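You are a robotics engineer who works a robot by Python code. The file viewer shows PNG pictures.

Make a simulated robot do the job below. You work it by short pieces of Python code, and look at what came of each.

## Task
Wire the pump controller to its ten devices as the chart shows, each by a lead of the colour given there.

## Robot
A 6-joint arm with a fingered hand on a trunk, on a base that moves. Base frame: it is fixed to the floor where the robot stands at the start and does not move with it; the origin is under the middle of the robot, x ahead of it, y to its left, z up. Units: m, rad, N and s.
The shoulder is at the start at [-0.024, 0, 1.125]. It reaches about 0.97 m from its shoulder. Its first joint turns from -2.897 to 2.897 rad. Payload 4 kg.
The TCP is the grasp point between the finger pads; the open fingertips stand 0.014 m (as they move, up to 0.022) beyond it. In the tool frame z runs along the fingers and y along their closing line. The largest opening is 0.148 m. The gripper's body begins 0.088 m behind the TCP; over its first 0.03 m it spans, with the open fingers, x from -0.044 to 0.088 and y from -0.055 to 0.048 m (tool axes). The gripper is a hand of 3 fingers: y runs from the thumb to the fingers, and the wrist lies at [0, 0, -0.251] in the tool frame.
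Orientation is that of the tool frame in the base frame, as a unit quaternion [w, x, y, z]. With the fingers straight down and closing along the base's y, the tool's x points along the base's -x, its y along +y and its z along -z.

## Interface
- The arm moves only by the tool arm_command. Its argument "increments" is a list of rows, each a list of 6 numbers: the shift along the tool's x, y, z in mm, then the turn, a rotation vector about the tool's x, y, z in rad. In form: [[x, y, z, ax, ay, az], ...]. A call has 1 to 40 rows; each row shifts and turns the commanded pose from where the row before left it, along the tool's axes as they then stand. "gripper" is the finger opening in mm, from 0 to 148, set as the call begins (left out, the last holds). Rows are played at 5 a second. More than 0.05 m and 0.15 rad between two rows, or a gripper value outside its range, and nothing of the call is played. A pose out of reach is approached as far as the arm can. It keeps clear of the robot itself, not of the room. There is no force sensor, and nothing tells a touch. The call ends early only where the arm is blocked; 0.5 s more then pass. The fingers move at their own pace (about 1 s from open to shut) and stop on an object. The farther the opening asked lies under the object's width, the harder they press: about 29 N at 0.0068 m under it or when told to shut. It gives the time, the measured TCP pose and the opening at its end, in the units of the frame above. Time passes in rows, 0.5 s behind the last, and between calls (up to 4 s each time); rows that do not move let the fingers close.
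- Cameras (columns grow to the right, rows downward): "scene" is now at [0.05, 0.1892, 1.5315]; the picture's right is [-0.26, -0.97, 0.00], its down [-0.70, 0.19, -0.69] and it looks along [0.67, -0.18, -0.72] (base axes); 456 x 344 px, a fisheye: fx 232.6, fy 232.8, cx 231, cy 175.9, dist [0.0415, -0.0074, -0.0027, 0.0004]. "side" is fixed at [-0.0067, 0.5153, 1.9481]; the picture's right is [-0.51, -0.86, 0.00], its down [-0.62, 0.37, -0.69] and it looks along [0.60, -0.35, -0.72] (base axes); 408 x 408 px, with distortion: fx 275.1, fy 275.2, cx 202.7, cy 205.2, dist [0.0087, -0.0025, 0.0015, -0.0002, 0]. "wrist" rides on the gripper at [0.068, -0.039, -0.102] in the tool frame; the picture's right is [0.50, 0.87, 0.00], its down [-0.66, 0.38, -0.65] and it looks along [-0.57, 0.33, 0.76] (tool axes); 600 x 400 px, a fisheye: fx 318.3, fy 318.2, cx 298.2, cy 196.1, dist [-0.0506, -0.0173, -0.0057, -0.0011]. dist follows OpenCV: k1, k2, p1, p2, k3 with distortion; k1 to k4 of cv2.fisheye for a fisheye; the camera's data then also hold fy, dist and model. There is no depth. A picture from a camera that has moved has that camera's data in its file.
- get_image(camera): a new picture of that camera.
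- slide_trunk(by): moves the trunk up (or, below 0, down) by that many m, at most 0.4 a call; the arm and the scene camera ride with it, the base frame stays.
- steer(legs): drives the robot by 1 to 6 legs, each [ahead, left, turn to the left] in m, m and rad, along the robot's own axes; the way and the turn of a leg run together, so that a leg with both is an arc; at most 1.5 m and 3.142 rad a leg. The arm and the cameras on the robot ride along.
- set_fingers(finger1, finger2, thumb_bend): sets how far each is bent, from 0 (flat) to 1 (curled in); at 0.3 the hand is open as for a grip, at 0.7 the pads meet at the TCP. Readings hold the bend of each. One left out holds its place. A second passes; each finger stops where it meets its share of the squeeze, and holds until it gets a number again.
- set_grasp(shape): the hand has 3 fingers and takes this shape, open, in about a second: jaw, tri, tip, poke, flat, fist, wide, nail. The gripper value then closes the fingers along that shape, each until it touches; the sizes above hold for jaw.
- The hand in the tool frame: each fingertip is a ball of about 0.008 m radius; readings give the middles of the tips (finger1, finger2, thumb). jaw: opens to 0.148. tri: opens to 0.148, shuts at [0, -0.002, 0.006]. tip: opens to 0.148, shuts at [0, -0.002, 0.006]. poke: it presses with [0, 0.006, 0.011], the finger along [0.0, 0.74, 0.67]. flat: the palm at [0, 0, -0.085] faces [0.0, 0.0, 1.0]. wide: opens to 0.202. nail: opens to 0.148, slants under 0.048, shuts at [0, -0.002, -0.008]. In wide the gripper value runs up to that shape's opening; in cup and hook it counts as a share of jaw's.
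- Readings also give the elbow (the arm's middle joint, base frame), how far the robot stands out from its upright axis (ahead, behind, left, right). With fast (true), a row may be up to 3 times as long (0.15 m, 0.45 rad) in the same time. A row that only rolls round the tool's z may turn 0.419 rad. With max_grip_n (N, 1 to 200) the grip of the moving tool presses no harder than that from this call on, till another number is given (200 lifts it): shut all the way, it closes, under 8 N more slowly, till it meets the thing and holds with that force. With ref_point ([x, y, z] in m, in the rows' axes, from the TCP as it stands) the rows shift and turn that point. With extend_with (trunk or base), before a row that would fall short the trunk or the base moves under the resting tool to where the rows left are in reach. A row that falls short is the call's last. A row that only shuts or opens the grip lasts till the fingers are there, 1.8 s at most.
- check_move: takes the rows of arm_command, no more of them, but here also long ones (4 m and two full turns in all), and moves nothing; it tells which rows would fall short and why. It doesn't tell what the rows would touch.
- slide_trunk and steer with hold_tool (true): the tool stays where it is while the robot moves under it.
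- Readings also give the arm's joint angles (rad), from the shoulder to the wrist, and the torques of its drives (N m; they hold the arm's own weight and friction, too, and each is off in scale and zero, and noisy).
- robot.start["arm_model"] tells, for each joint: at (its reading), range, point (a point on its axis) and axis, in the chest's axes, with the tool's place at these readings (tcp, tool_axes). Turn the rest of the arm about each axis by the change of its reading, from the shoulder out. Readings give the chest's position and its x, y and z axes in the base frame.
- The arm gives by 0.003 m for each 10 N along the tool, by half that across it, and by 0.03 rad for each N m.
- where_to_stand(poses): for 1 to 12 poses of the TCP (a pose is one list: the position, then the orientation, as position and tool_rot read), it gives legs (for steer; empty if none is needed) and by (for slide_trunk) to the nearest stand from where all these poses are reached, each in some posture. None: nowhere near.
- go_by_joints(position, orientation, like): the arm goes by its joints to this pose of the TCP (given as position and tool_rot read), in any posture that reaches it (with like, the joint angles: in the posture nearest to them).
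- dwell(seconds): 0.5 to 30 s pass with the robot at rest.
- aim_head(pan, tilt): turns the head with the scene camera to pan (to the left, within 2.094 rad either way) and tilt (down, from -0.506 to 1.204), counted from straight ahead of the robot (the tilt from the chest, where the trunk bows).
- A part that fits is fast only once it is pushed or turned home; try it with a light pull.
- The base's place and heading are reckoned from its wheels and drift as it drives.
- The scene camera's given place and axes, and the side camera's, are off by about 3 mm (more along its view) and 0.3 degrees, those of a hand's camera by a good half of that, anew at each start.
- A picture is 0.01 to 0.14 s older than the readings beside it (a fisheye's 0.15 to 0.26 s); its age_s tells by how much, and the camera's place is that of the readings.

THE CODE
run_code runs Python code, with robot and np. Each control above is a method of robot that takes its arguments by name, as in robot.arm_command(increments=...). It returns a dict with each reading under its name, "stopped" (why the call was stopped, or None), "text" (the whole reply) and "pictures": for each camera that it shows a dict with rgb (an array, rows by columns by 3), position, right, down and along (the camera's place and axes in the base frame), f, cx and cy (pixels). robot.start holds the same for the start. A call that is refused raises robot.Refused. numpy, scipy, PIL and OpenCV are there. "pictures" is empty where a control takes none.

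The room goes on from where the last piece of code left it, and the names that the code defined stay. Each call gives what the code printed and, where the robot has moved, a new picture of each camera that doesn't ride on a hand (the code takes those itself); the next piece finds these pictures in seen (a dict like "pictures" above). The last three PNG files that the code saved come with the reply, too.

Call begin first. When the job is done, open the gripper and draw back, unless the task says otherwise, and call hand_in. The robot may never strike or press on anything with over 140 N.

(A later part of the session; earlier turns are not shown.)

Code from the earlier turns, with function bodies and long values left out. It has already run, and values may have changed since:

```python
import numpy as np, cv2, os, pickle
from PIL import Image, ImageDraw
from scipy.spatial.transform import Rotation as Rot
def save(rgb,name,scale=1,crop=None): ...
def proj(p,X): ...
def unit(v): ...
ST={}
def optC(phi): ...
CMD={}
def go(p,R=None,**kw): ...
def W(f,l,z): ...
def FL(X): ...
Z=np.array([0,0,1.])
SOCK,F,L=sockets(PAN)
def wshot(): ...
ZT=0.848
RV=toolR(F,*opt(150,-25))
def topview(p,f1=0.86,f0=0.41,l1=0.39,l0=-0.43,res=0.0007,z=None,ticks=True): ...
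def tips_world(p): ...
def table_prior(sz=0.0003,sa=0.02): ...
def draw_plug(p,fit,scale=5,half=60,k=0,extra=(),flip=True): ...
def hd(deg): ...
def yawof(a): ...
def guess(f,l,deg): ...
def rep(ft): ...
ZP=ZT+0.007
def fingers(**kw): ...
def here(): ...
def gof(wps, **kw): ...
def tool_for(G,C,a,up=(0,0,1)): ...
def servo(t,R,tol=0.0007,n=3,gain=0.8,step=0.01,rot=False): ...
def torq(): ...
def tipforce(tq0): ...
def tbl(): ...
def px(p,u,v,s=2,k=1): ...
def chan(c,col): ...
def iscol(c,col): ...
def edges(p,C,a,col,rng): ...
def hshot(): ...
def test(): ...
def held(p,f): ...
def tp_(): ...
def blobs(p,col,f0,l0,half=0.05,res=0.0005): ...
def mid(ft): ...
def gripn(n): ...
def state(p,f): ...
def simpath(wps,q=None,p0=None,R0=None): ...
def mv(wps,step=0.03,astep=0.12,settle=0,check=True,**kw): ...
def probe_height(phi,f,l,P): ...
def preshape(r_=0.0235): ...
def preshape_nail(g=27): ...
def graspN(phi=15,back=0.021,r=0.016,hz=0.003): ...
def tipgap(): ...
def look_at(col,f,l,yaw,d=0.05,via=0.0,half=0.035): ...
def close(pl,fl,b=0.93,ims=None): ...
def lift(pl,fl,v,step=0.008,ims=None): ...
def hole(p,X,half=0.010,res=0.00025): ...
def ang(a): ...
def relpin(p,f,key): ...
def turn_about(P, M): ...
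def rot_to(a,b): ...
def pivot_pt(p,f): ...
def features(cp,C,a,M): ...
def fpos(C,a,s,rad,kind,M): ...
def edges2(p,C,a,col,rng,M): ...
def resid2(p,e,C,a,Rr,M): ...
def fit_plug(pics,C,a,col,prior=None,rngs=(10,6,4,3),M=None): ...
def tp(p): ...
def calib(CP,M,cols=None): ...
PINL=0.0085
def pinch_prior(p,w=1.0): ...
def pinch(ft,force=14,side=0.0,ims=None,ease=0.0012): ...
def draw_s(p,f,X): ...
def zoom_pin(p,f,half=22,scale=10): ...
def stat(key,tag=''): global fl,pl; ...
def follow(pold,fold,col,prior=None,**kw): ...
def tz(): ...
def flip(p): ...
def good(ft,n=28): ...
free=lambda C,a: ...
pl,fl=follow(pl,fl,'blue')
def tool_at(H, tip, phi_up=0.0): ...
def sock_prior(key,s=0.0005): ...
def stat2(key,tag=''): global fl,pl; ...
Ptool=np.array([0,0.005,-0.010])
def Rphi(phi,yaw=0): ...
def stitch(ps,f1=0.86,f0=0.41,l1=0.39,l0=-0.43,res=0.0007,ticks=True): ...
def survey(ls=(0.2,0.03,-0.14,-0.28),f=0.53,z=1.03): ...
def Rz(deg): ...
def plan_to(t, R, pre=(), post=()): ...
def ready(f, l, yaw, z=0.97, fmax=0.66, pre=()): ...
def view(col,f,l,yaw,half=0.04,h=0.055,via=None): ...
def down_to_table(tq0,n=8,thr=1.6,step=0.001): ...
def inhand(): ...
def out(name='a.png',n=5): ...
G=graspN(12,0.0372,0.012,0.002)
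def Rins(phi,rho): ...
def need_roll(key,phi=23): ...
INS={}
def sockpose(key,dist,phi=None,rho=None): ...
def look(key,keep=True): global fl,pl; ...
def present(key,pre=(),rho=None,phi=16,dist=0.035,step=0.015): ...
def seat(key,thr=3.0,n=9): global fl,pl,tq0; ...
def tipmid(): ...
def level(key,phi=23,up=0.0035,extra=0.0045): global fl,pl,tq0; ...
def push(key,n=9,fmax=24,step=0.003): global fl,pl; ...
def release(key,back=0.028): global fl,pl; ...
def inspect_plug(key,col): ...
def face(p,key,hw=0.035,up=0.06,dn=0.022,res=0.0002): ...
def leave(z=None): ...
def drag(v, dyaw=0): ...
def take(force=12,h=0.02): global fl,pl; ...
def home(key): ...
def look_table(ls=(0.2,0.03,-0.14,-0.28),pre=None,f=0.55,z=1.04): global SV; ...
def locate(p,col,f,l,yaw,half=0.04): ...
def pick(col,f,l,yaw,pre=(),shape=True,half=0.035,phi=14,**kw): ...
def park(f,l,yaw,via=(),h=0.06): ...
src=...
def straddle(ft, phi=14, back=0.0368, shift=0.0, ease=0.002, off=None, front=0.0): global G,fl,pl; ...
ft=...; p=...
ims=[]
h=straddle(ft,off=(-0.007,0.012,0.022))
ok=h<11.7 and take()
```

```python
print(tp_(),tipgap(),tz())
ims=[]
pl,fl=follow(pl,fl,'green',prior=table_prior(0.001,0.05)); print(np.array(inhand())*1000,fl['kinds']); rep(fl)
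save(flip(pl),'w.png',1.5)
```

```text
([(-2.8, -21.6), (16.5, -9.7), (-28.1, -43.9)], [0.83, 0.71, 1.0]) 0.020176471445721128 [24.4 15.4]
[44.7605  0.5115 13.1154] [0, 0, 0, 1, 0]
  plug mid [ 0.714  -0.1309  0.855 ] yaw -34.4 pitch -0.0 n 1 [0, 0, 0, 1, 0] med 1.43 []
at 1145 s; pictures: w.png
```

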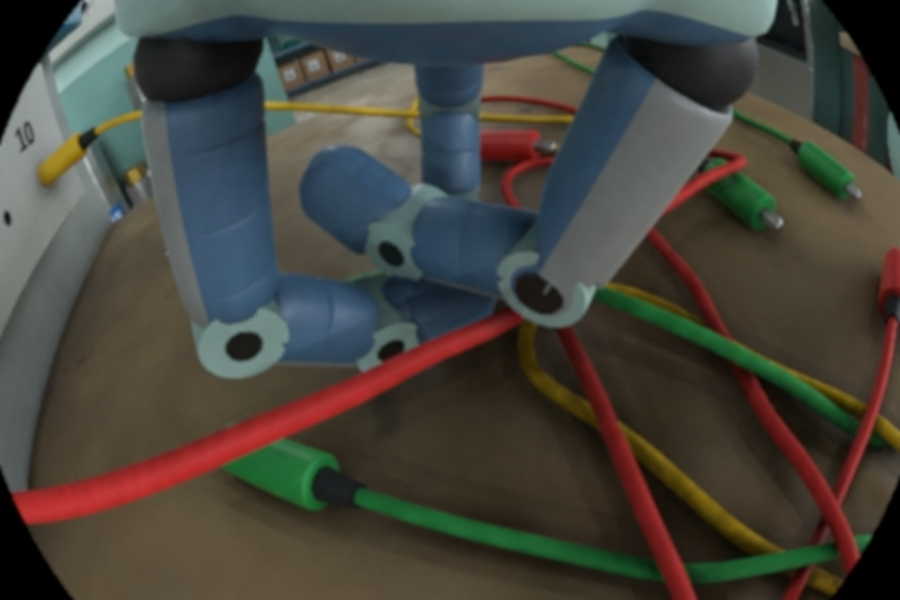

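```python
src='''
def rr(): return [x[0] for x in tp_()[0][:2]]
def take(force=12,h=0.02):
    global pl,fl
    col=fl['col']
    for i in range(3):
        if tz().min()>=10.8: break
        go(CMD['p']+Z*0.001)
    fingers(finger1=0.97,finger2=0.97); r=rr()
    if abs(r[0]-r[1])>2.2 or max(r)>17: print('  lag',r,tz()); go(CMD['p']+Z*0.0012); fingers(finger1=0.97,finger2=0.97)
    else: go(CMD['p'],settle=1)
    r=rr(); h0=tz()
    if abs(r[0]-r[1])<5: tq=torq(); f=down_to_table(tq,7); r=rr()
    print('  light',tp_()[0][:2],'gap %.1f'%(tipgap()*1000),h0,tz())
    if abs(r[0]-r[1])>=5 or not 0.0165<tipgap()<0.0228:
        print('  LIGHT PINCH BAD'); abort(); return False
    go(CMD['p']+Z*0.0015,max_grip_n=force); fingers(finger1=1.0,finger2=1.0); print('  tight',tp_()[0][:2],'gap %.1f'%(tipgap()*1000),tz())
    pl,fl=follow(pl,fl,col); 
    go(CMD['p']+Z*h,step=0.005,settle=2); pl,fl=follow(pl,fl,col); ims.append(draw_plug(pl,fl,3)); hh=np.array(inhand())*1000
    print('  up gap %.1f'%(tipgap()*1000),ang(fl['a']),FL(fl['C']),'hand',hh.round(1),fl['kinds'],'%.2f'%fl['med'])
    return fl['n']>=20 and 33<hh[0]<44 and fl['C'][2]>ZP+h*0.6 and tipgap()>0.0155
def abort():
    fingers(finger1=0.62,finger2=0.62) if False else None
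    go(CMD['p']+Z*0.014,step=0.007); gripn(25); fingers(finger1=0.6,finger2=0.6); go(CMD['p']+Z*0.025,step=0.01)
'''
open('lib18.py','a').write(src); exec(src)
ims=[]
abort(); go(CMD['p']+hd(-54)*0.03+Z*0.02); go(CMD['p']+Z*0.03-F*0.03); preshape_nail(24)
p,ft=view('green',0.709,-0.137,-54,0.028); good(ft)
save(flip(p),'w.png',1.5)
```

```text
([(20.1, -8.1), (19.8, -7.4), (-28.0, -40.2)], [0.69, 0.69, 1.0])
  plug mid [ 0.7059 -0.1421  0.8548] yaw -47.7 pitch -2.9 n 81 [36, 20, 8, 8, 9] med 0.10 []
at 1161 s; pictures: scene, side, w.png
```

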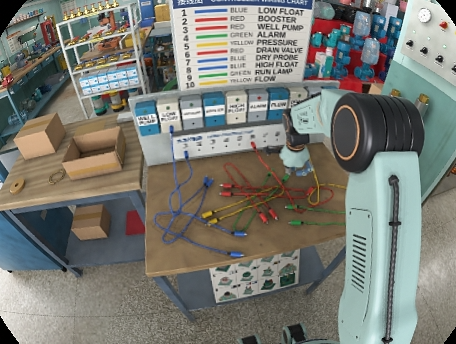

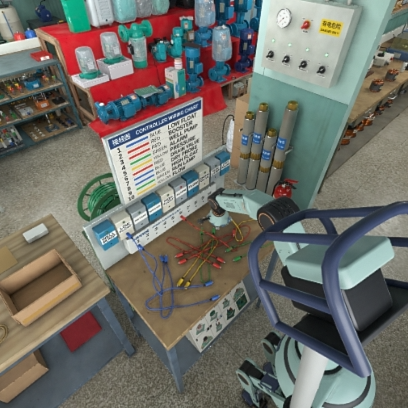

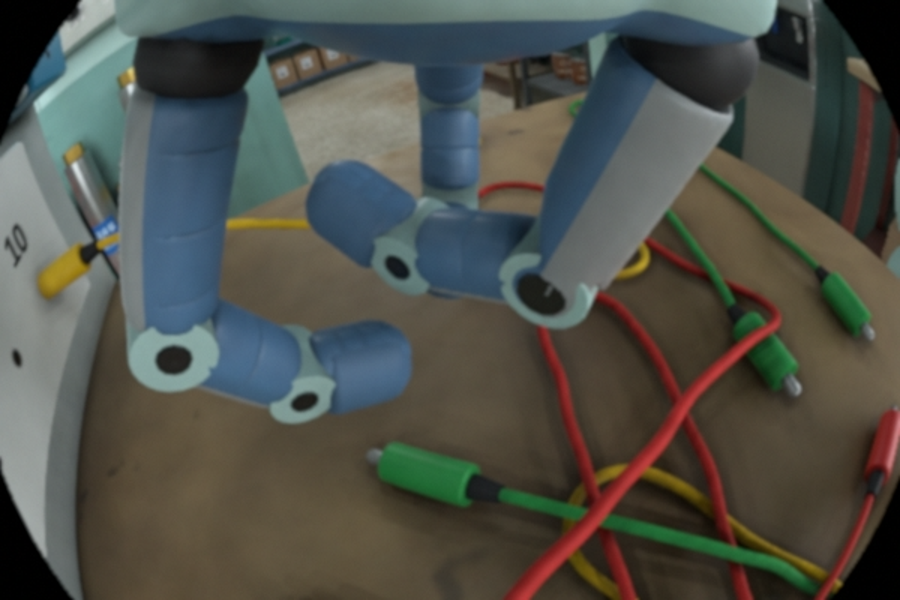

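```python
ims=[]
h=straddle(ft,off=(-0.007,0.012,0.022))
ok=h<11.7 and take()
if ok:
    present('c9',pre=[(here()[0]+Z*0.04-L*0.01,None)]); seat('c9')
out(); save(flip(pl),'w.png',1.5)
```

```text
plug mid [ 0.7062 -0.1424  0.855 ] yaw -47.1 pitch -3.0 n 45 [9, 17, 5, 5, 9] med 0.16 []
  down [ 9.4 10.9] 4.9 [10.8 11.1] hand [34.7 -0.4  2.6] [15, 20, 1, 6, 8]
  trimmed [32.5  0.1  4. ] [11.6 11.9]
  light [(11.9, -10.9), (10.8, -12.8)] gap 20.2 [12.9 13.1] [ 9.  10.4]
  tight [(11.5, -10.6), (9.7, -10.9)] gap 19.3 [10.2 10. ]
  up gap 19.3 yaw -51.7 pitch -5.7 [ 0.7169 -0.1557  0.8726] hand [40.1  0.1  1. ] [6, 19, 0, 3, 0] 0.30
   pin-hole [-40.2  -0.3   5. ] yaw 3.7 pitch 15.2 | hole [0.2 0.5] | hand [32.4 -0.   5.2] gap 19.3 [5, 20, 0, 5, 0] 0.37
   pin-hole [-7.3 -5.1 -7.7] yaw -3.5 pitch 8.5 | hole [ 0.3 -0.2] | hand [35.7 -0.4  4.3] gap 19.3 [5, 18, 0, 2, 0] 0.13
   pin-hole [-11.    1.5   0.7] yaw -2.5 pitch 9.2 | hole [-0.6 -0.2] | hand [34.7 -0.6  4.1] gap 19.3 [5, 18, 0, 3, 0] 0.15
   pin-hole [-11.2   1.6   0.9] yaw -2.1 pitch 9.9 | hole [-0.6 -0.2] | hand [34.5 -0.5  4.3] gap 19.3 [5, 19, 0, 3, 0] 0.15
  seat [-1.7, -3.5, -3.4] tip [-1.   1.1  1.5] yaw -0.1 pitch 12.3
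at 1188 s; pictures: scene, side, a.png, w.png
```

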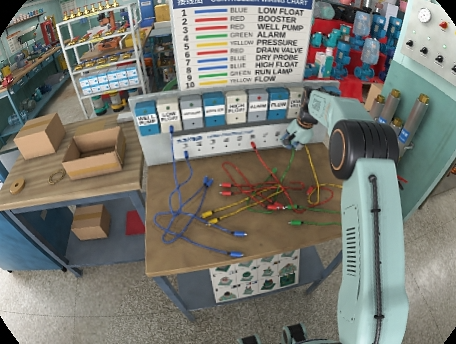

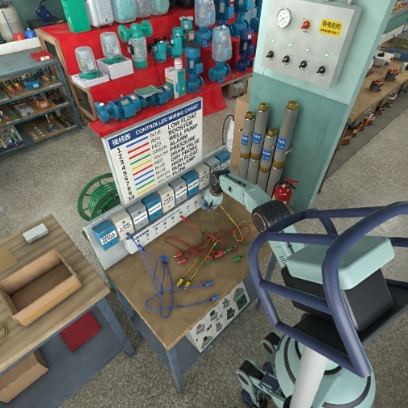

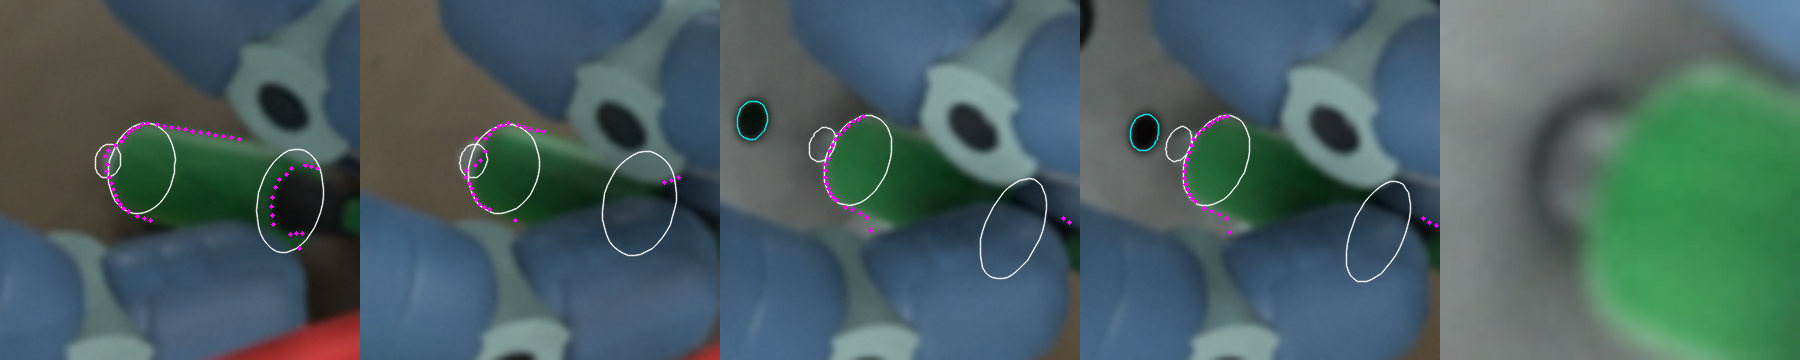

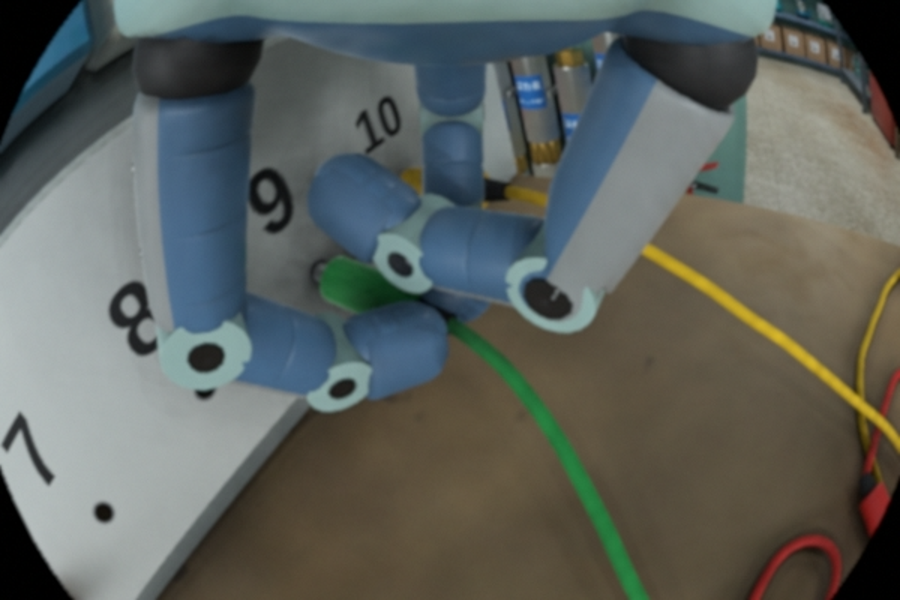

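```python
ims=[]
p=home('c9'); out()
look_table(ls=(0.1,-0.06,-0.22))
```

```text
level F [-10.2   0.9   2. ] gap 19.1 tips [-42.1   0.    3.1] front [-4.8  0.2  0.5] yaw -3.6 pitch -2.5 back 37.4 off [-2.5  1. ] [11, 14, 0, 1, 0]
   push F -6.8 0.1 0.2 tips [-40.3  -0.3   3.4] front -4.6 yaw -3.7 pitch -3.1 gap 19.1 23
   push F -6.7 -0.9 0.4 tips [-38.2   0.4   2. ] front -4.1 yaw -3.6 pitch -1.2 gap 17.9 22
   push F -5.8 -0.5 -0.7 tips [-35.    0.7   2.9] front -0.6 yaw -3.7 pitch -1.3 gap 17.9 22
   push F -11.5 -1.4 0.2 tips [-34.8   0.9   3.9] front 1.6 yaw -3.9 pitch -2.2 gap 20.0 25
  pull [(-0.4, -41.8), (-1.6, -45.6), (-2.1, -47.7)] front -0.8 yaw 4.3 pitch 2.7 [18, 12, 1, 4, 2]
  seated c9 front -0.4 yaw -2.0 pitch -2.3 [33, 14, 8, 13, 9] 0.30
at 1212 s; pictures: scene, side, a.png, top.png
```

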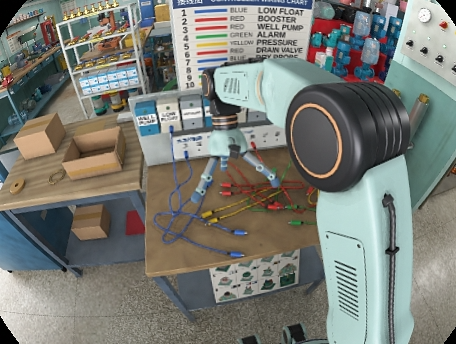

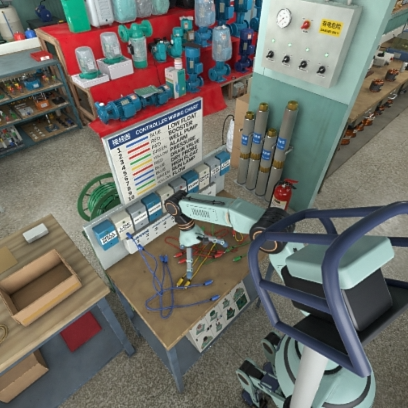

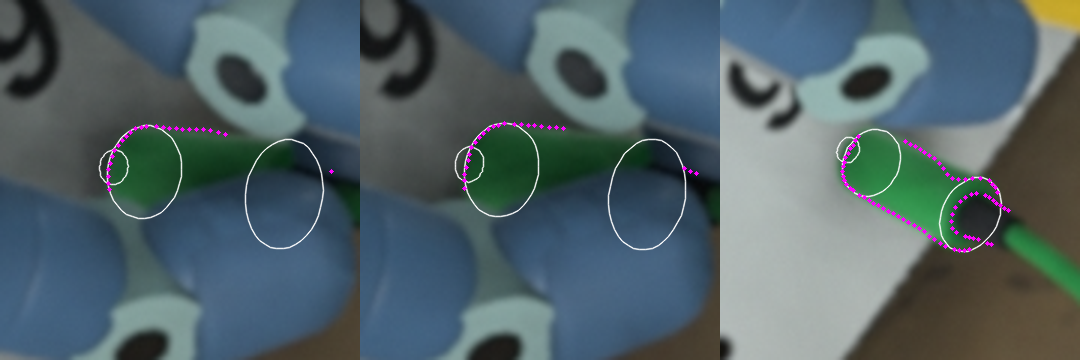

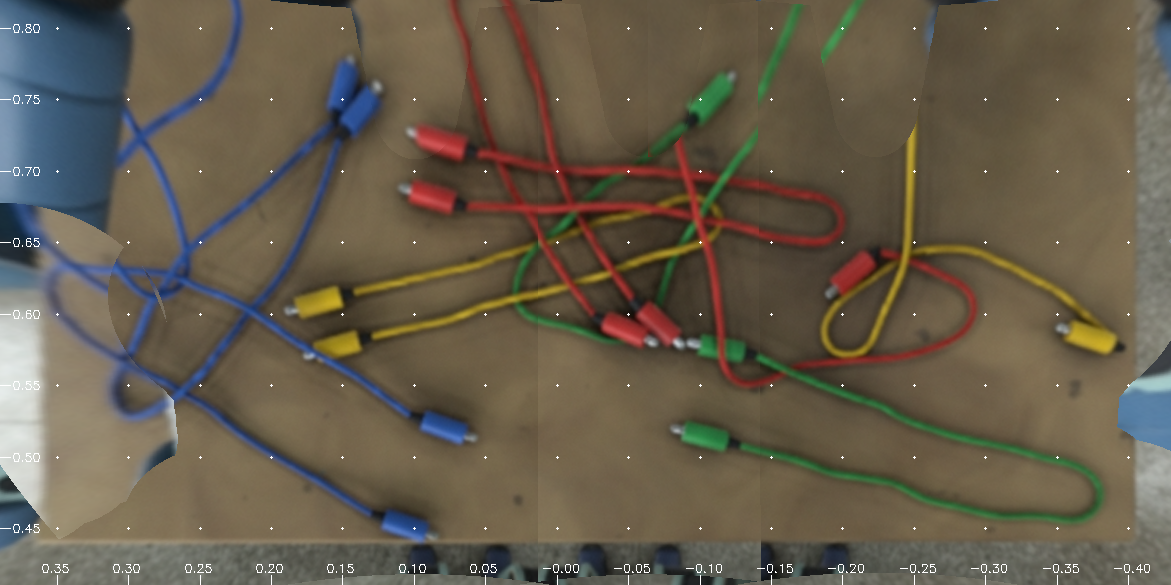

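```python
gof([(W(0.57,-0.03,0.965),RV)],settle=3); pa=wshot()
save(topview(pa,0.78,0.53,0.13,-0.22,0.0003),'a.png')
gof([(W(0.50,0.0,1.0),RV),(W(0.48,0.23,0.99),RV)],settle=3); pb=wshot()
save(flip(pb),'b.png',2)
```

```text
at 1217 s; pictures: scene, side, a.png, b.png
```

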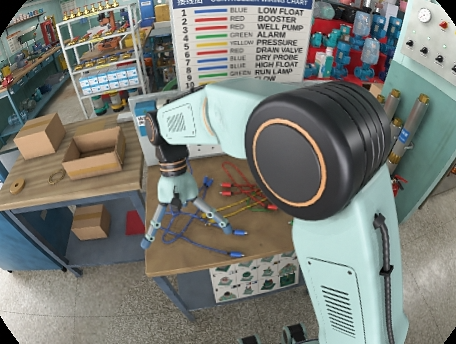

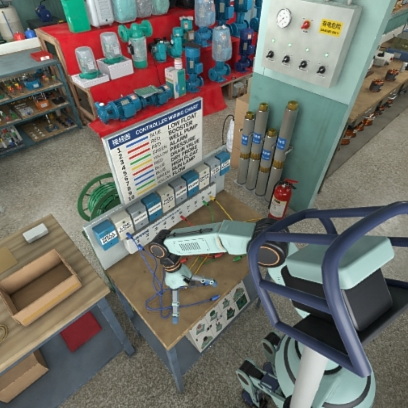

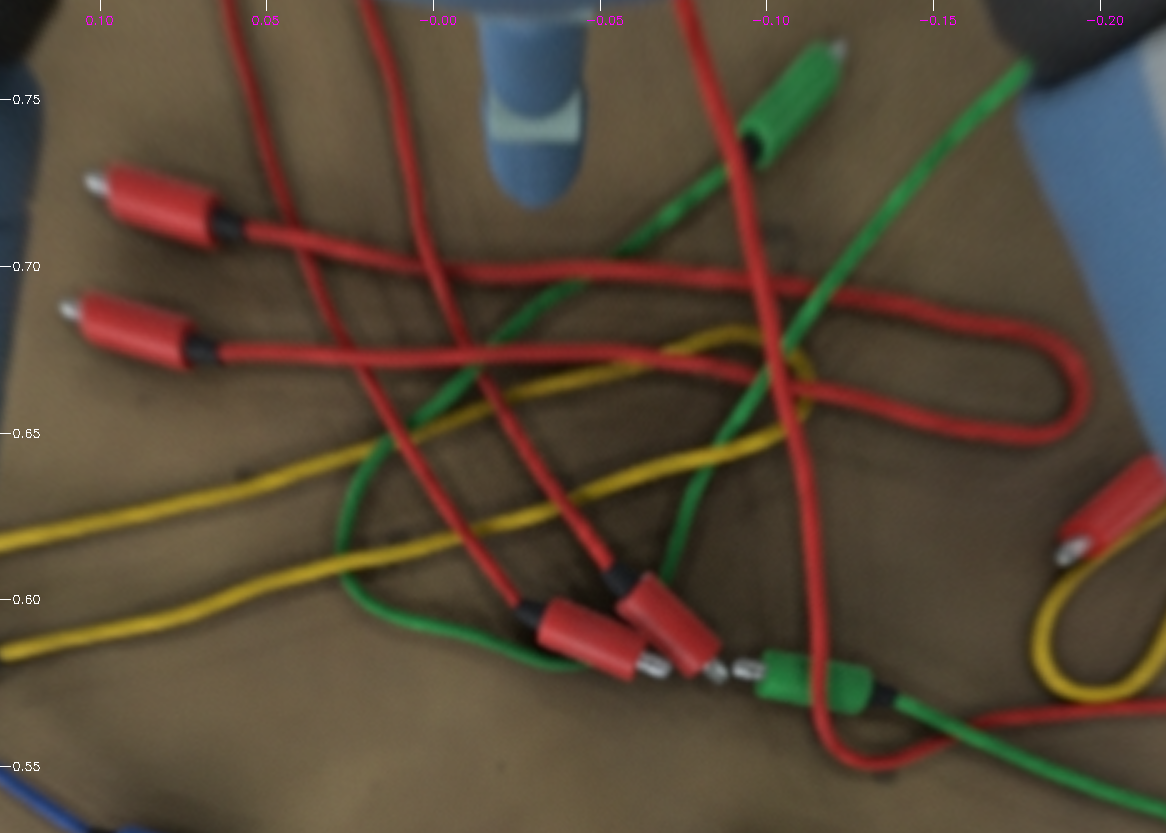

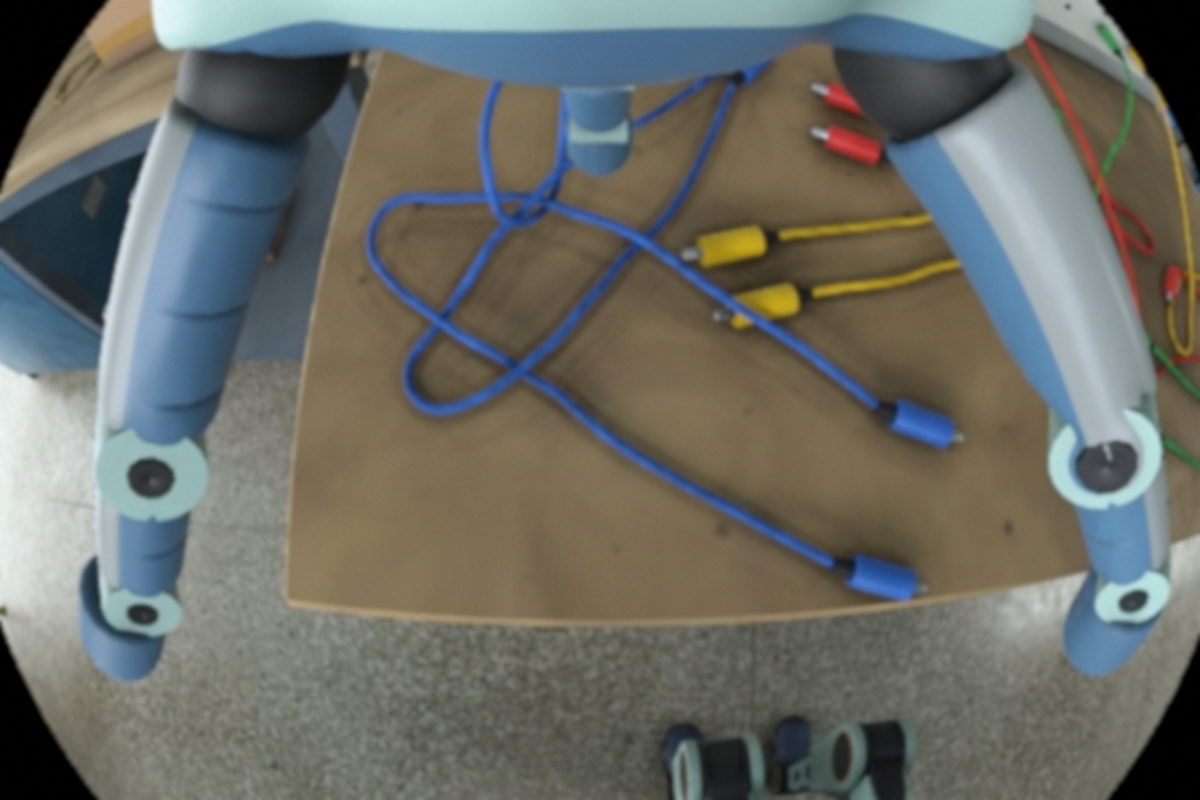

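```python
gof([(W(0.53,0.25,0.955),RV)],settle=3); pc=wshot()
def crop(p,X,half,scale):
    c=proj(p,X); x0,y0=int(c[0]-half),int(c[1]-half)
    return np.array(Image.fromarray(p['rgb']).crop((x0,y0,x0+2*half,y0+2*half)).resize((2*half*scale,)*2,Image.BICUBIC))[::-1,::-1]
gof([(W(0.50,0.20,0.955),Rz(-30)@RV)],settle=3); pd=wshot()
save(np.hstack([crop(pc,W(0.605,0.27,ZP+0.005),85,4),crop(pd,W(0.605,0.27,ZP+0.005),85,4)]),'a.png')
```

```text
at 1220 s; pictures: scene, side, a.png
```

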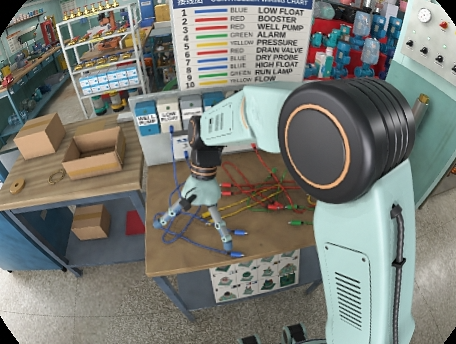

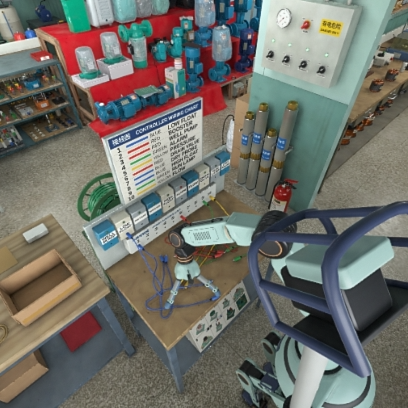

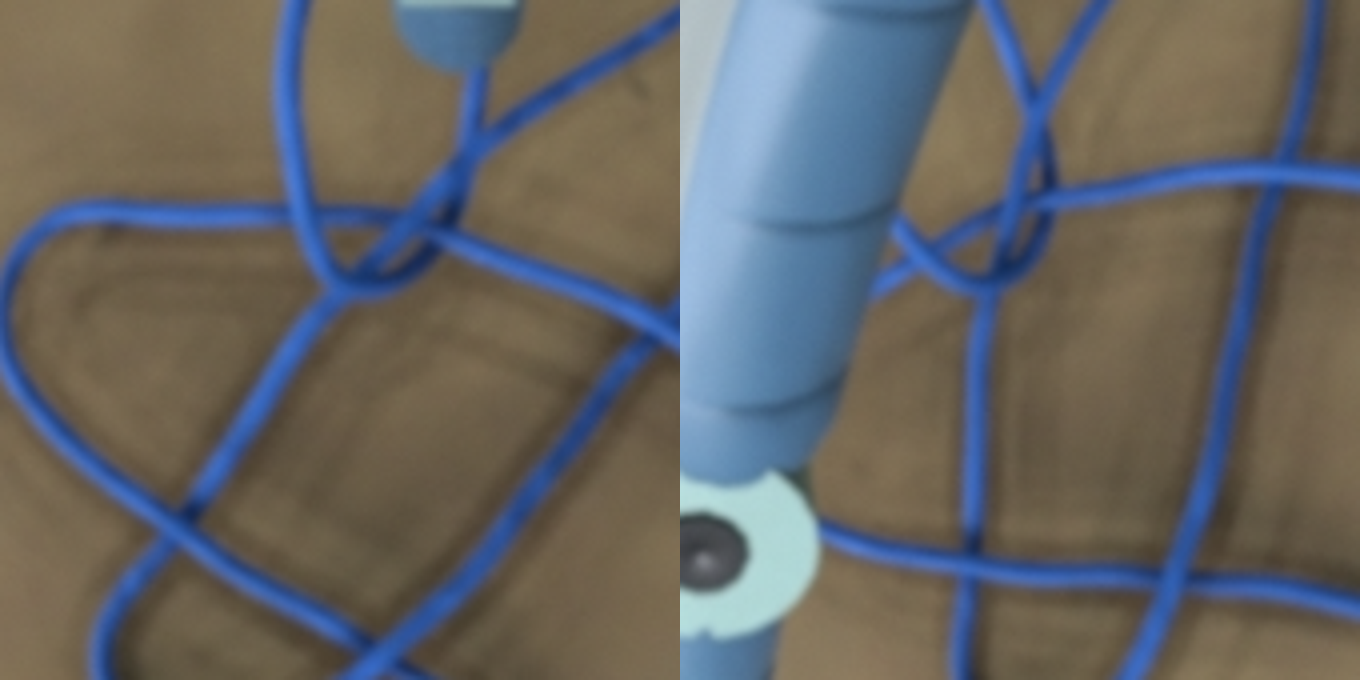

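```python
ims=[]
gof([(here()[0]+Z*0.07-F*0.0,None),(W(0.54,0.05,1.03),Rphi(8,0))])
ready(0.66,-0.14,-42,z=0.99)
p,ft=view('green',0.755,-0.108,-42,0.028); good(ft)
h=straddle(ft,off=(-0.003,0.009,0.023))
ok=h<11.7 and take()
out(); save(flip(pl),'w.png',1.5)
```

```text
([(19.6, -8.7), (20.8, -7.9), (-25.9, -37.0)], [0.69, 0.69, 1.0])
  plug mid [ 0.7492 -0.1077  0.8547] yaw -42.6 pitch 0.4 n 81 [36, 20, 8, 8, 9] med 0.13 []
  plug mid [ 0.7493 -0.1077  0.855 ] yaw -43.7 pitch -0.0 n 34 [18, 12, 4, 0, 0] med 0.13 []
  down [10.3  9.4] 3.0 [10.5  9.3] hand [35.   3.4  3.6] [19, 20, 0, 9, 4]
  trimmed [31.8 -3.1  3.3] [11.   9.7]
  light [(13.1, -14.1), (10.1, -14.3)] gap 20.0 [14. 13.] [10.5 10.1]
  tight [(11.8, -11.8), (8.8, -14.5)] gap 19.7 [ 9.4 10.9]
  up gap 19.7 yaw -54.7 pitch 0.7 [ 0.7535 -0.1269  0.8743] hand [39.1 -0.7  3.8] [9, 17, 0, 7, 0] 0.55
at 1255 s; pictures: scene, side, a.png, w.png
```

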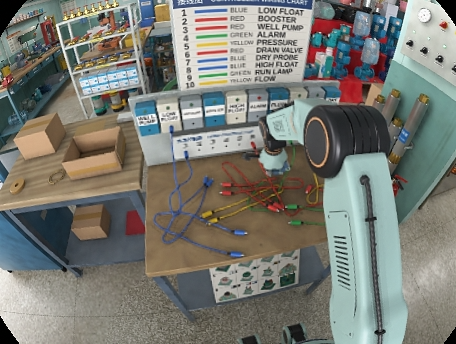

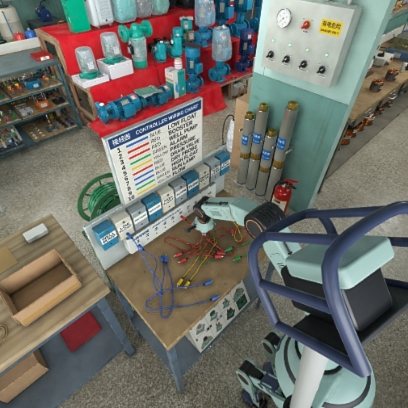

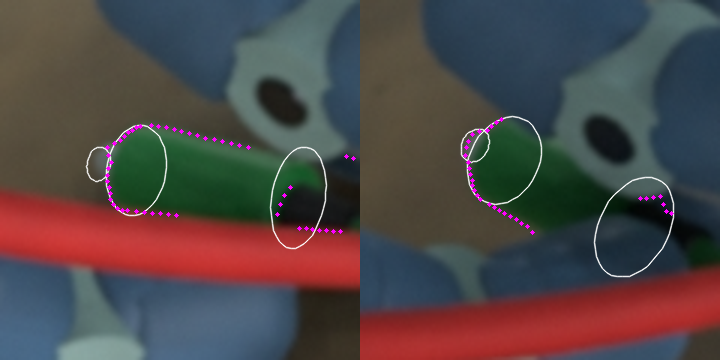

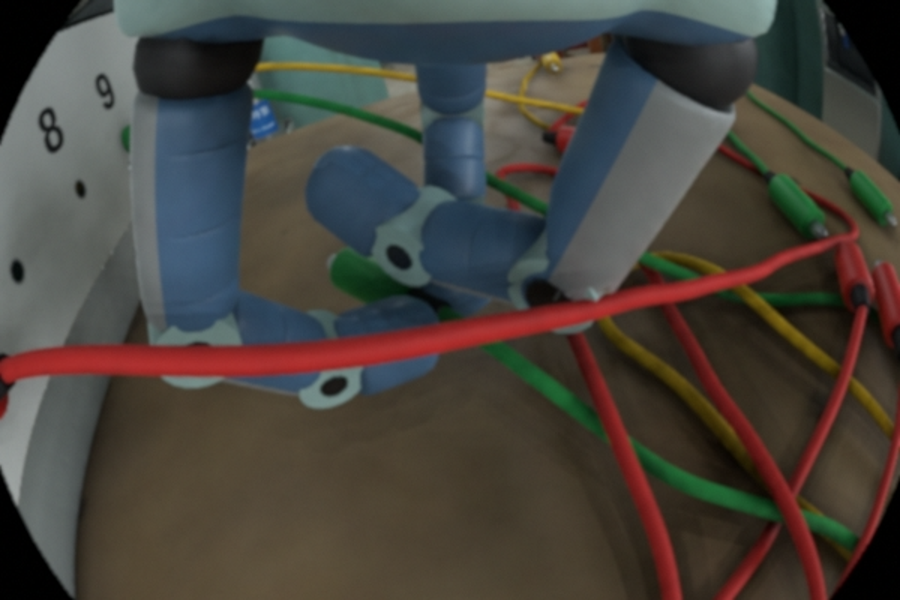

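```python
src='''
def good(ft,n=28):
    if ft['n']<n or ft['med']>0.7: raise RuntimeError('poor fit %d %.2f'%(ft['n'],ft['med']))
'''
open('lib18.py','a').write(src); exec(src)
ims=[]
t0=here()[0]
present('d9',pre=[(t0-L*0.02+Z*0.02-F*0.005,None),(t0-L*0.04+Z*0.11-F*0.02,None)],step=0.012); seat('d9')
out(); save(flip(pl),'w.png',1.5)
```

```text
pin-hole [  5.7 -30.4 -25.6] yaw -18.1 pitch -9.9 | hole [-0.1 -0.6] | hand [85.  -1.3  5.2] gap 20.6 [18, 11, 2, 0, 0] 0.18
   pin-hole [-38.9  13.8  11.1] yaw -10.0 pitch 0.5 | hole [-0.2 -0.6] | hand [52.2 -0.6  6.3] gap 20.6 [17, 12, 0, 0, 0] 0.23
   pin-hole [-9.8  0.9 -0.4] yaw -9.2 pitch 1.8 | hole [-0.6 -0.3] | hand [50.7 -0.1  6.8] gap 20.6 [18, 12, 1, 0, 0] 0.27
   pin-hole [ -0.6  -7.8 -11.7] yaw -26.8 pitch -28.7 | hole [-0.6 -0.3] | hand [ 60.   -0.4 -22.5] gap 20.6 [18, 12, 1, 0, 0] 0.15
  seat [0.2, -0.1, -0.3, -0.5, 0.9, 0.2, 0.2, 0.1, 1.6] tip [-18.5  12.4   7.4] yaw -21.0 pitch -34.8
at 1272 s; pictures: scene, side, a.png, w.png
```

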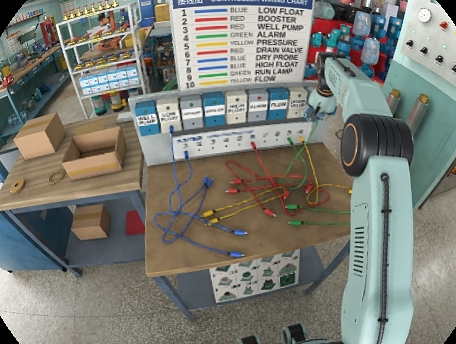

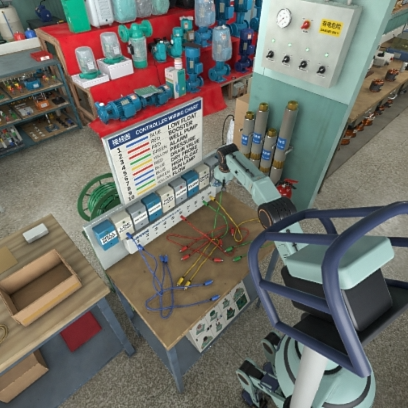

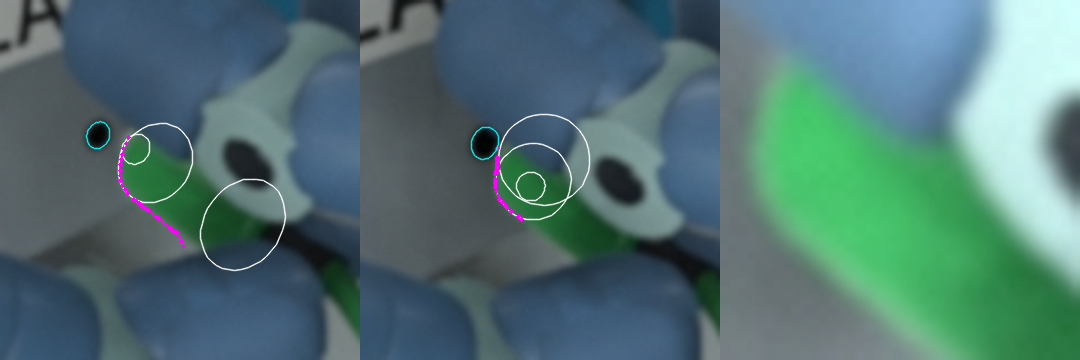

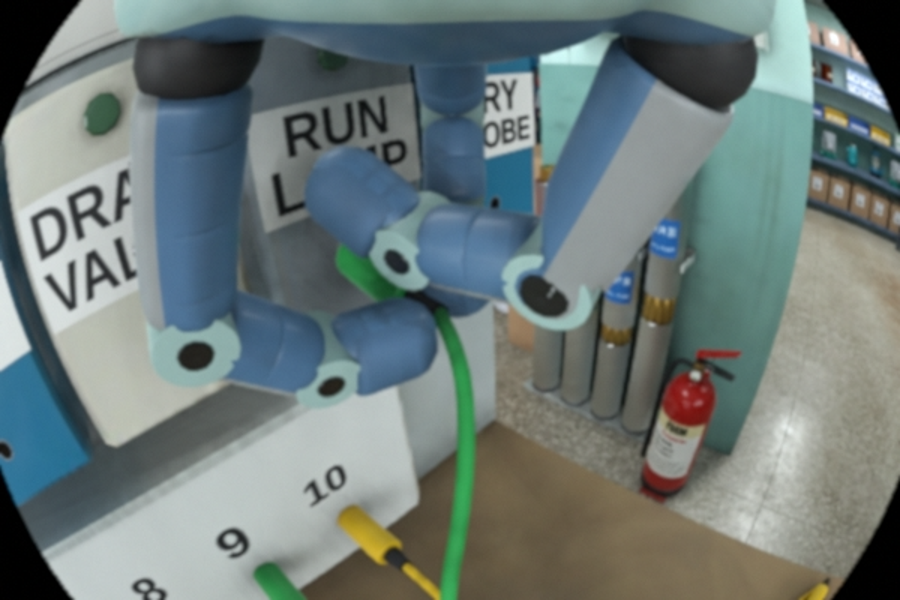

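```python
src='''
def pinch_prior(p,w=1.0):
    T=tips_world(p)[:2]; mid_=T.mean(0); l=unit(T[0]-T[1])
    def pr(C,a):
        v=mid_-C; b=-(v@a); v=v+b*a; u=np.cross(a,l)
        return np.array([v@l/0.0008,(v@u-0.003)/0.002,(a@l)/0.25,(b-0.0375)/0.0015])*w
    return pr
def refit(p,col):
    T=tips_world(p)[:2]; m=T.mean(0); R=p['tool'][1]; best=[]
    for yw in (-20,0,20):
        for ph in (10,25,40):
            a,u=optC(-ph+14+14); a=R@(Rot.from_rotvec(u*np.radians(yw)).as_matrix()@a); a0,u0=a,R@u
            a,u=optC(14-(ph-15)); a=R@(Rot.from_rotvec(u*np.radians(yw)).as_matrix()@a); u=R@u
            f=fit_plug(p,m-u*0.003+a*0.0375,a,col,prior=pinch_prior(p)); best.append(f)
    return max(best,key=lambda f:f['n']/(0.25+f['med']))
def held_ok():
    h=np.array(inhand())*1000; return fl['n']>=18 and 31<h[0]<44 and abs(h[1])<3 and -3<h[2]<9
'''
open('lib18.py','a').write(src); exec(src)
go(CMD['p']-F*0.012,step=0.006,settle=2)
pl=hshot(); fl=refit(pl,'green'); state(pl,fl); print(ang(fl['a']),np.array(inhand())*1000,FL(fl['C']+fl['a']*PINL-SOCK['d9'])*1000,ST['r']['fingertips'])
save(draw_plug(pl,fl,6,50),'a.png')
```

```text
C [ -3.4 -10.4   6.5] yaw -18.3 pitch 6.5 | back 38.3 offset 5.4 | tips [[-38.0, 11.4, 6.3], [-42.5, -8.6, 8.7]] n [10, 8, 0, 7, 0] 0.14
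yaw -4.9 pitch 10.0 [38.3402 -1.0298  5.318 ] [-18.7738   9.6008  11.9615] [[0.0114, 0.0059, -0.0125], [-0.0086, 0.0021, -0.0159], [0.0003, 0.0263, -0.0424]]
at 1274 s; pictures: scene, side, a.png
```

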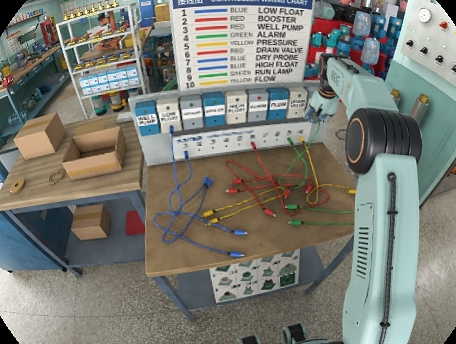

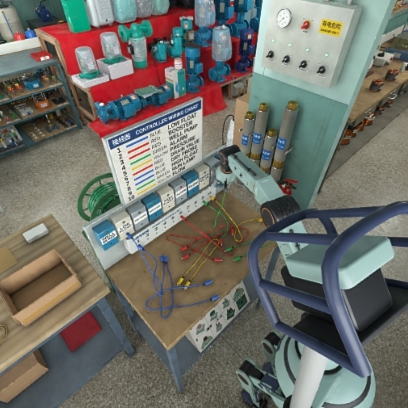

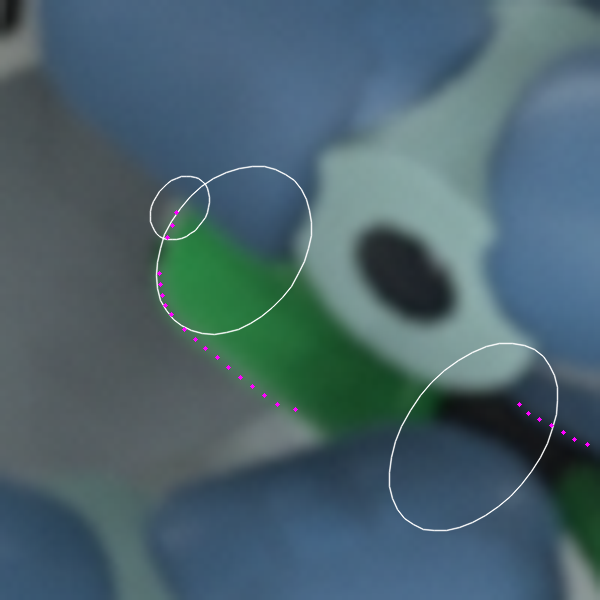

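```python
ims=[]
go(CMD['p']-F*0.04-L*0.01,step=0.012)
t0=here()[0]; R=Rphi(16,10); t=W(0.735,-0.335,ZT+0.026)-hd(-5)*0.024-R@Ptool
gof([(t+Z*0.10,R,0.015),(t,R,0.012)],max_grip_n=25); fingers(finger1=0.62,finger2=0.62)
if tipgap()<0.028: fingers(finger1=0.62,finger2=0.62)
go(CMD['p']+Z*0.06-L*0.02-F*0.02,step=0.012); preshape_nail(24)
p,ft=view('green',0.735,-0.335,-5,0.05)
save(flip(p),'w.png',1.5)
```

```text
([(20.4, -8.5), (20.0, -7.3), (-25.2, -38.3)], [0.69, 0.69, 1.0])
  plug mid [ 0.7434 -0.352   0.8546] yaw -34.0 pitch -0.6 n 74 [36, 12, 8, 9, 9] med 0.18 []
at 1291 s; pictures: scene, side, w.png
```

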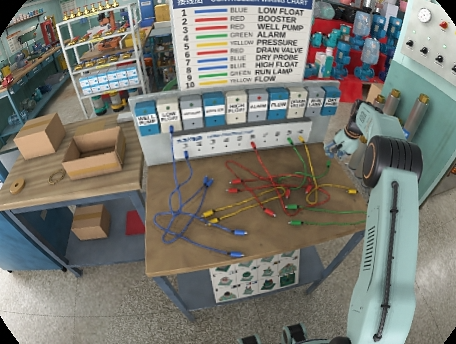

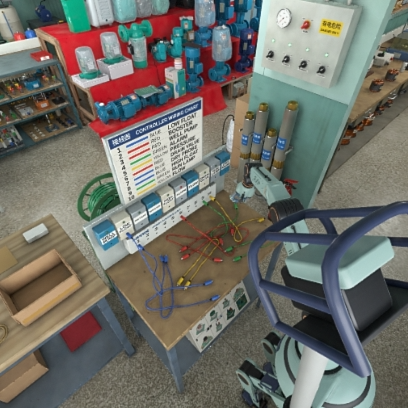

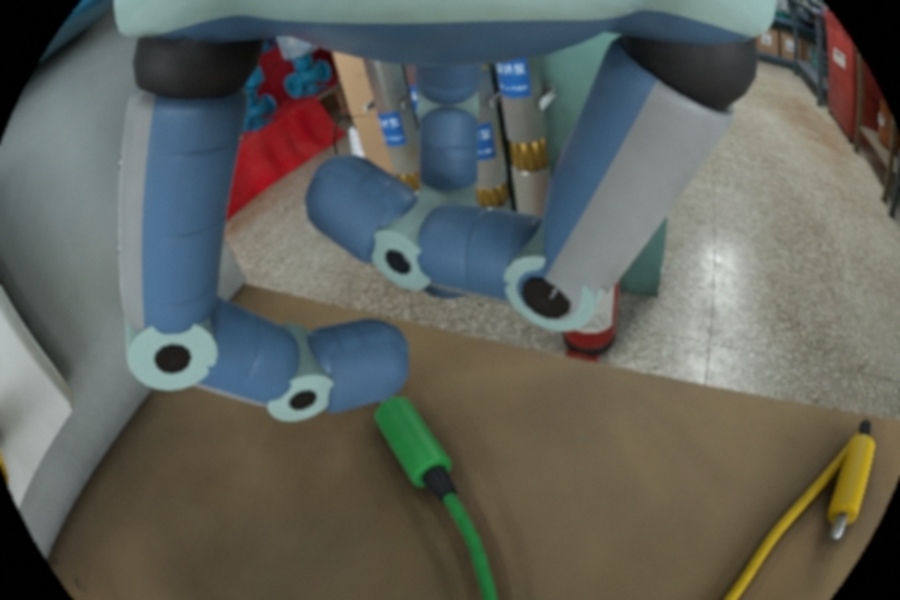

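```python
s=open('lib18.py').read().replace('lft*e[1]*0.8','lft*e[1]*0.5'); open('lib18.py','w').write(s); exec(s)
src='''
def handyaw():
    a=pl['tool'][1].T@fl['a']; return float(np.degrees(np.arcsin(-a[0])))
def chk_held():
    global fl
    if not held_ok():
        fl=refit(pl,fl['col'])
        if not held_ok(): raise RuntimeError('plug not seen in the hand')
    if abs(handyaw())>11 or tipgap()<0.0155: raise RuntimeError('plug askew %.1f gap %.1f'%(handyaw(),tipgap()*1000))
def present(key,pre=(),rho=None,phi=16,dist=0.035,step=0.015):
    chk_held(); INS.update(key=key,phi=phi,rho=need_roll(key) if rho is None else rho); INS['u']=Rins(0,INS['rho'])@[0,0,-1.]
    t,R=sockpose(key,dist); w=plan_to(t-F*0.03,R,pre,[(t,R)])
    gof(w,step=step,astep=0.10,settle=2); approach(key)
def approach(key):
    d,Xh=look(key,False); chk_held()
    t,R=sockpose(key,0.014); gof([(t,R,0.008)],settle=3); d,Xh=look(key); chk_held()
    if np.abs(d[1:]).max()>0.009: raise RuntimeError('far off')
    go(CMD['p']-L*d[1]-Z*d[2]+F*(-d[0]-0.009),step=0.004,settle=2); d,Xh=look(key,False); chk_held()
    d2,Xh2=look(key); chk_held(); d=(d+d2)/2
    if np.abs(d[1:]).max()>0.004: raise RuntimeError('far off')
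    go(CMD['p']-L*d[1]*0.9-Z*d[2]*0.9+F*(-d[0]-0.0035),step=0.003,settle=2)
'''
open('lib18.py','a').write(src); exec(src)
ims=[]
h=straddle(ft,phi=15)
ok=h<11.7 and take(); print(handyaw())
if ok:
    present('d9',pre=[(here()[0]+Z*0.12-F*0.01,None)]); seat('d9')
out(); save(flip(pl),'w.png',1.5)
```

```text
plug mid [ 0.7443 -0.3522  0.8551] yaw -34.6 pitch 0.2 n 63 [23, 20, 3, 10, 7] med 0.28 []
  down [10.1 10.3] 3.5 [10.1 10.2] hand [31.9 -0.5  2.7] [13, 20, 3, 5, 9]
  light [(11.9, -12.3), (11.5, -12.2)] gap 20.5 [13.4 13.7] [10.7 10.6]
  tight [(9.6, -11.5), (9.3, -11.0)] gap 17.3 [11.  10.6]
  up gap 18.7 yaw -35.8 pitch 6.0 [ 0.7549 -0.36    0.8755] hand [37.1  0.1  4.4] [13, 16, 0, 2, 0] 0.44
1.2972229292397646
   pin-hole [-31.9  -4.   -6.1] yaw -1.3 pitch 6.8 | hole [-0.3  1. ] | hand [37.6  0.1  3.7] gap 18.7 [3, 15, 0, 0, 0] 0.21
   pin-hole [-12.   -3.3  -7. ] yaw 1.6 pitch 7.6 | hole [-0.2  0.1] | hand [37.7 -0.2  4.4] gap 18.7 [6, 15, 0, 1, 0] 0.15
   pin-hole [-9.  -0.   0.3] yaw 1.8 pitch 8.8 | hole [-0.4  0.6] | hand [37.7 -0.1  4.7] gap 18.7 [5, 16, 0, 1, 0] 0.14
   pin-hole [-8.8 -0.2  0.1] yaw 1.5 pitch 8.4 | hole [-0.4  0.6] | hand [37.9 -0.1  4.6] gap 18.7 [6, 17, 0, 1, 0] 0.14
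  seat [-1.1, -1.1, -0.6, -0.5, -3.9] tip [ 1.5 -1.1 -1.3] yaw -0.2 pitch 7.1
at 1320 s; pictures: scene, side, a.png, w.png
```

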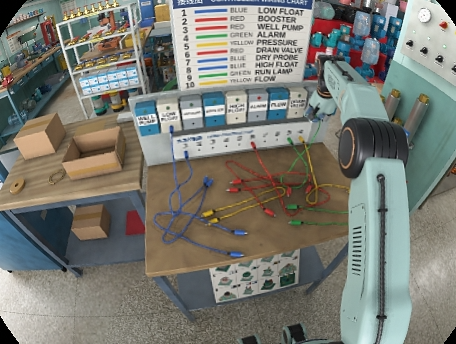

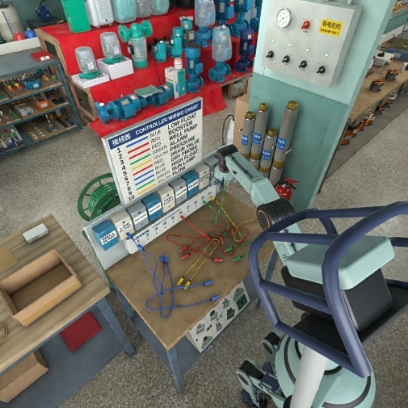

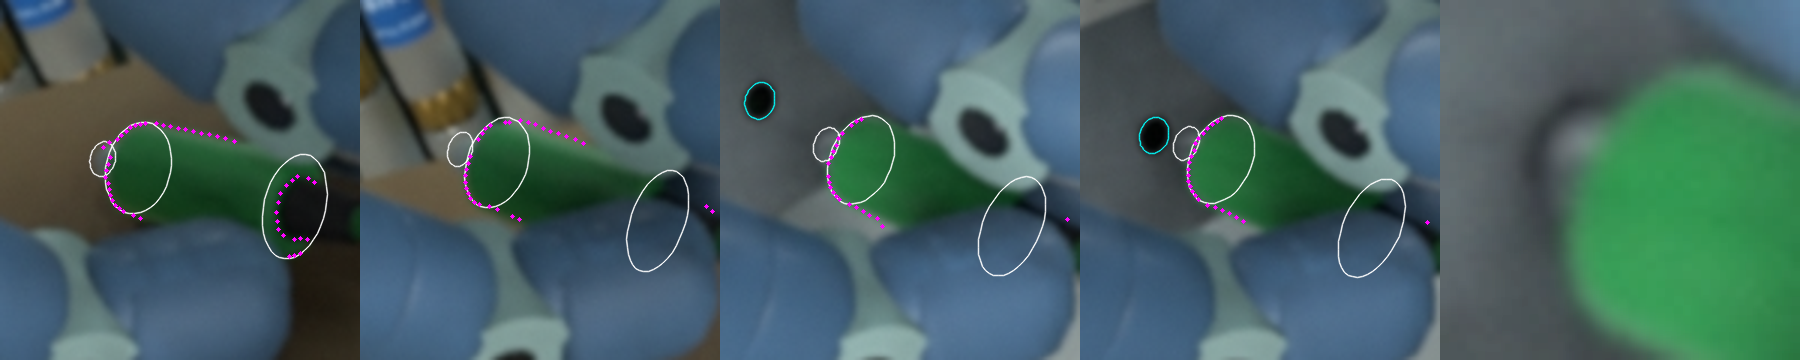

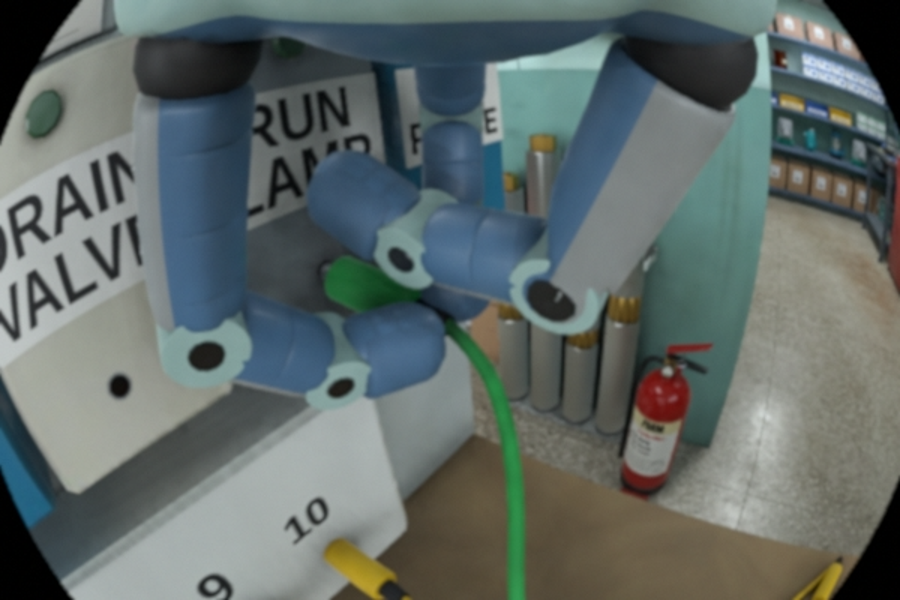

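```python
ims=[]
p=home('d9'); out()
look_table(ls=(0.1,-0.06,-0.2,-0.3))
```

```text
level F [-9.4  1.6  1.3] gap 19.1 tips [-40.8   0.6   3.7] front [-5.4  0.4 -0.2] yaw -2.3 pitch -1.7 back 35.5 off [-1.2  2.8] [6, 10, 0, 4, 0]
   push F -6.3 -0.5 -0.3 tips [-39.8   0.3   2.9] front -4.8 yaw -3.1 pitch -1.2 gap 19.5 19
   push F -9.7 0.3 0.2 tips [-39.4   0.1   2.3] front -4.9 yaw -3.1 pitch -1.2 gap 19.9 21
   push F -7.2 -0.0 0.4 tips [-36.5   0.8   2.6] front -1.2 yaw -2.4 pitch -1.3 gap 19.7 18
   push F -7.7 -0.5 -0.1 tips [-34.2  -0.1   2.3] front 0.5 yaw -2.1 pitch -0.4 gap 20.4 12
   push F -14.6 -0.2 0.6 tips [-33.9   0.7   2.5] front 0.2 yaw -3.0 pitch -1.2 gap 19.1 16
  pull [(3.6, -39.1), (-0.4, -43.8), (-0.4, -45.2)] front -1.5 yaw -0.9 pitch 1.3 [5, 2, 0, 0, 0]
  seated d9 front 0.7 yaw -3.4 pitch -1.6 [32, 12, 4, 14, 9] 0.17
at 1346 s; pictures: scene, side, a.png, top.png
```

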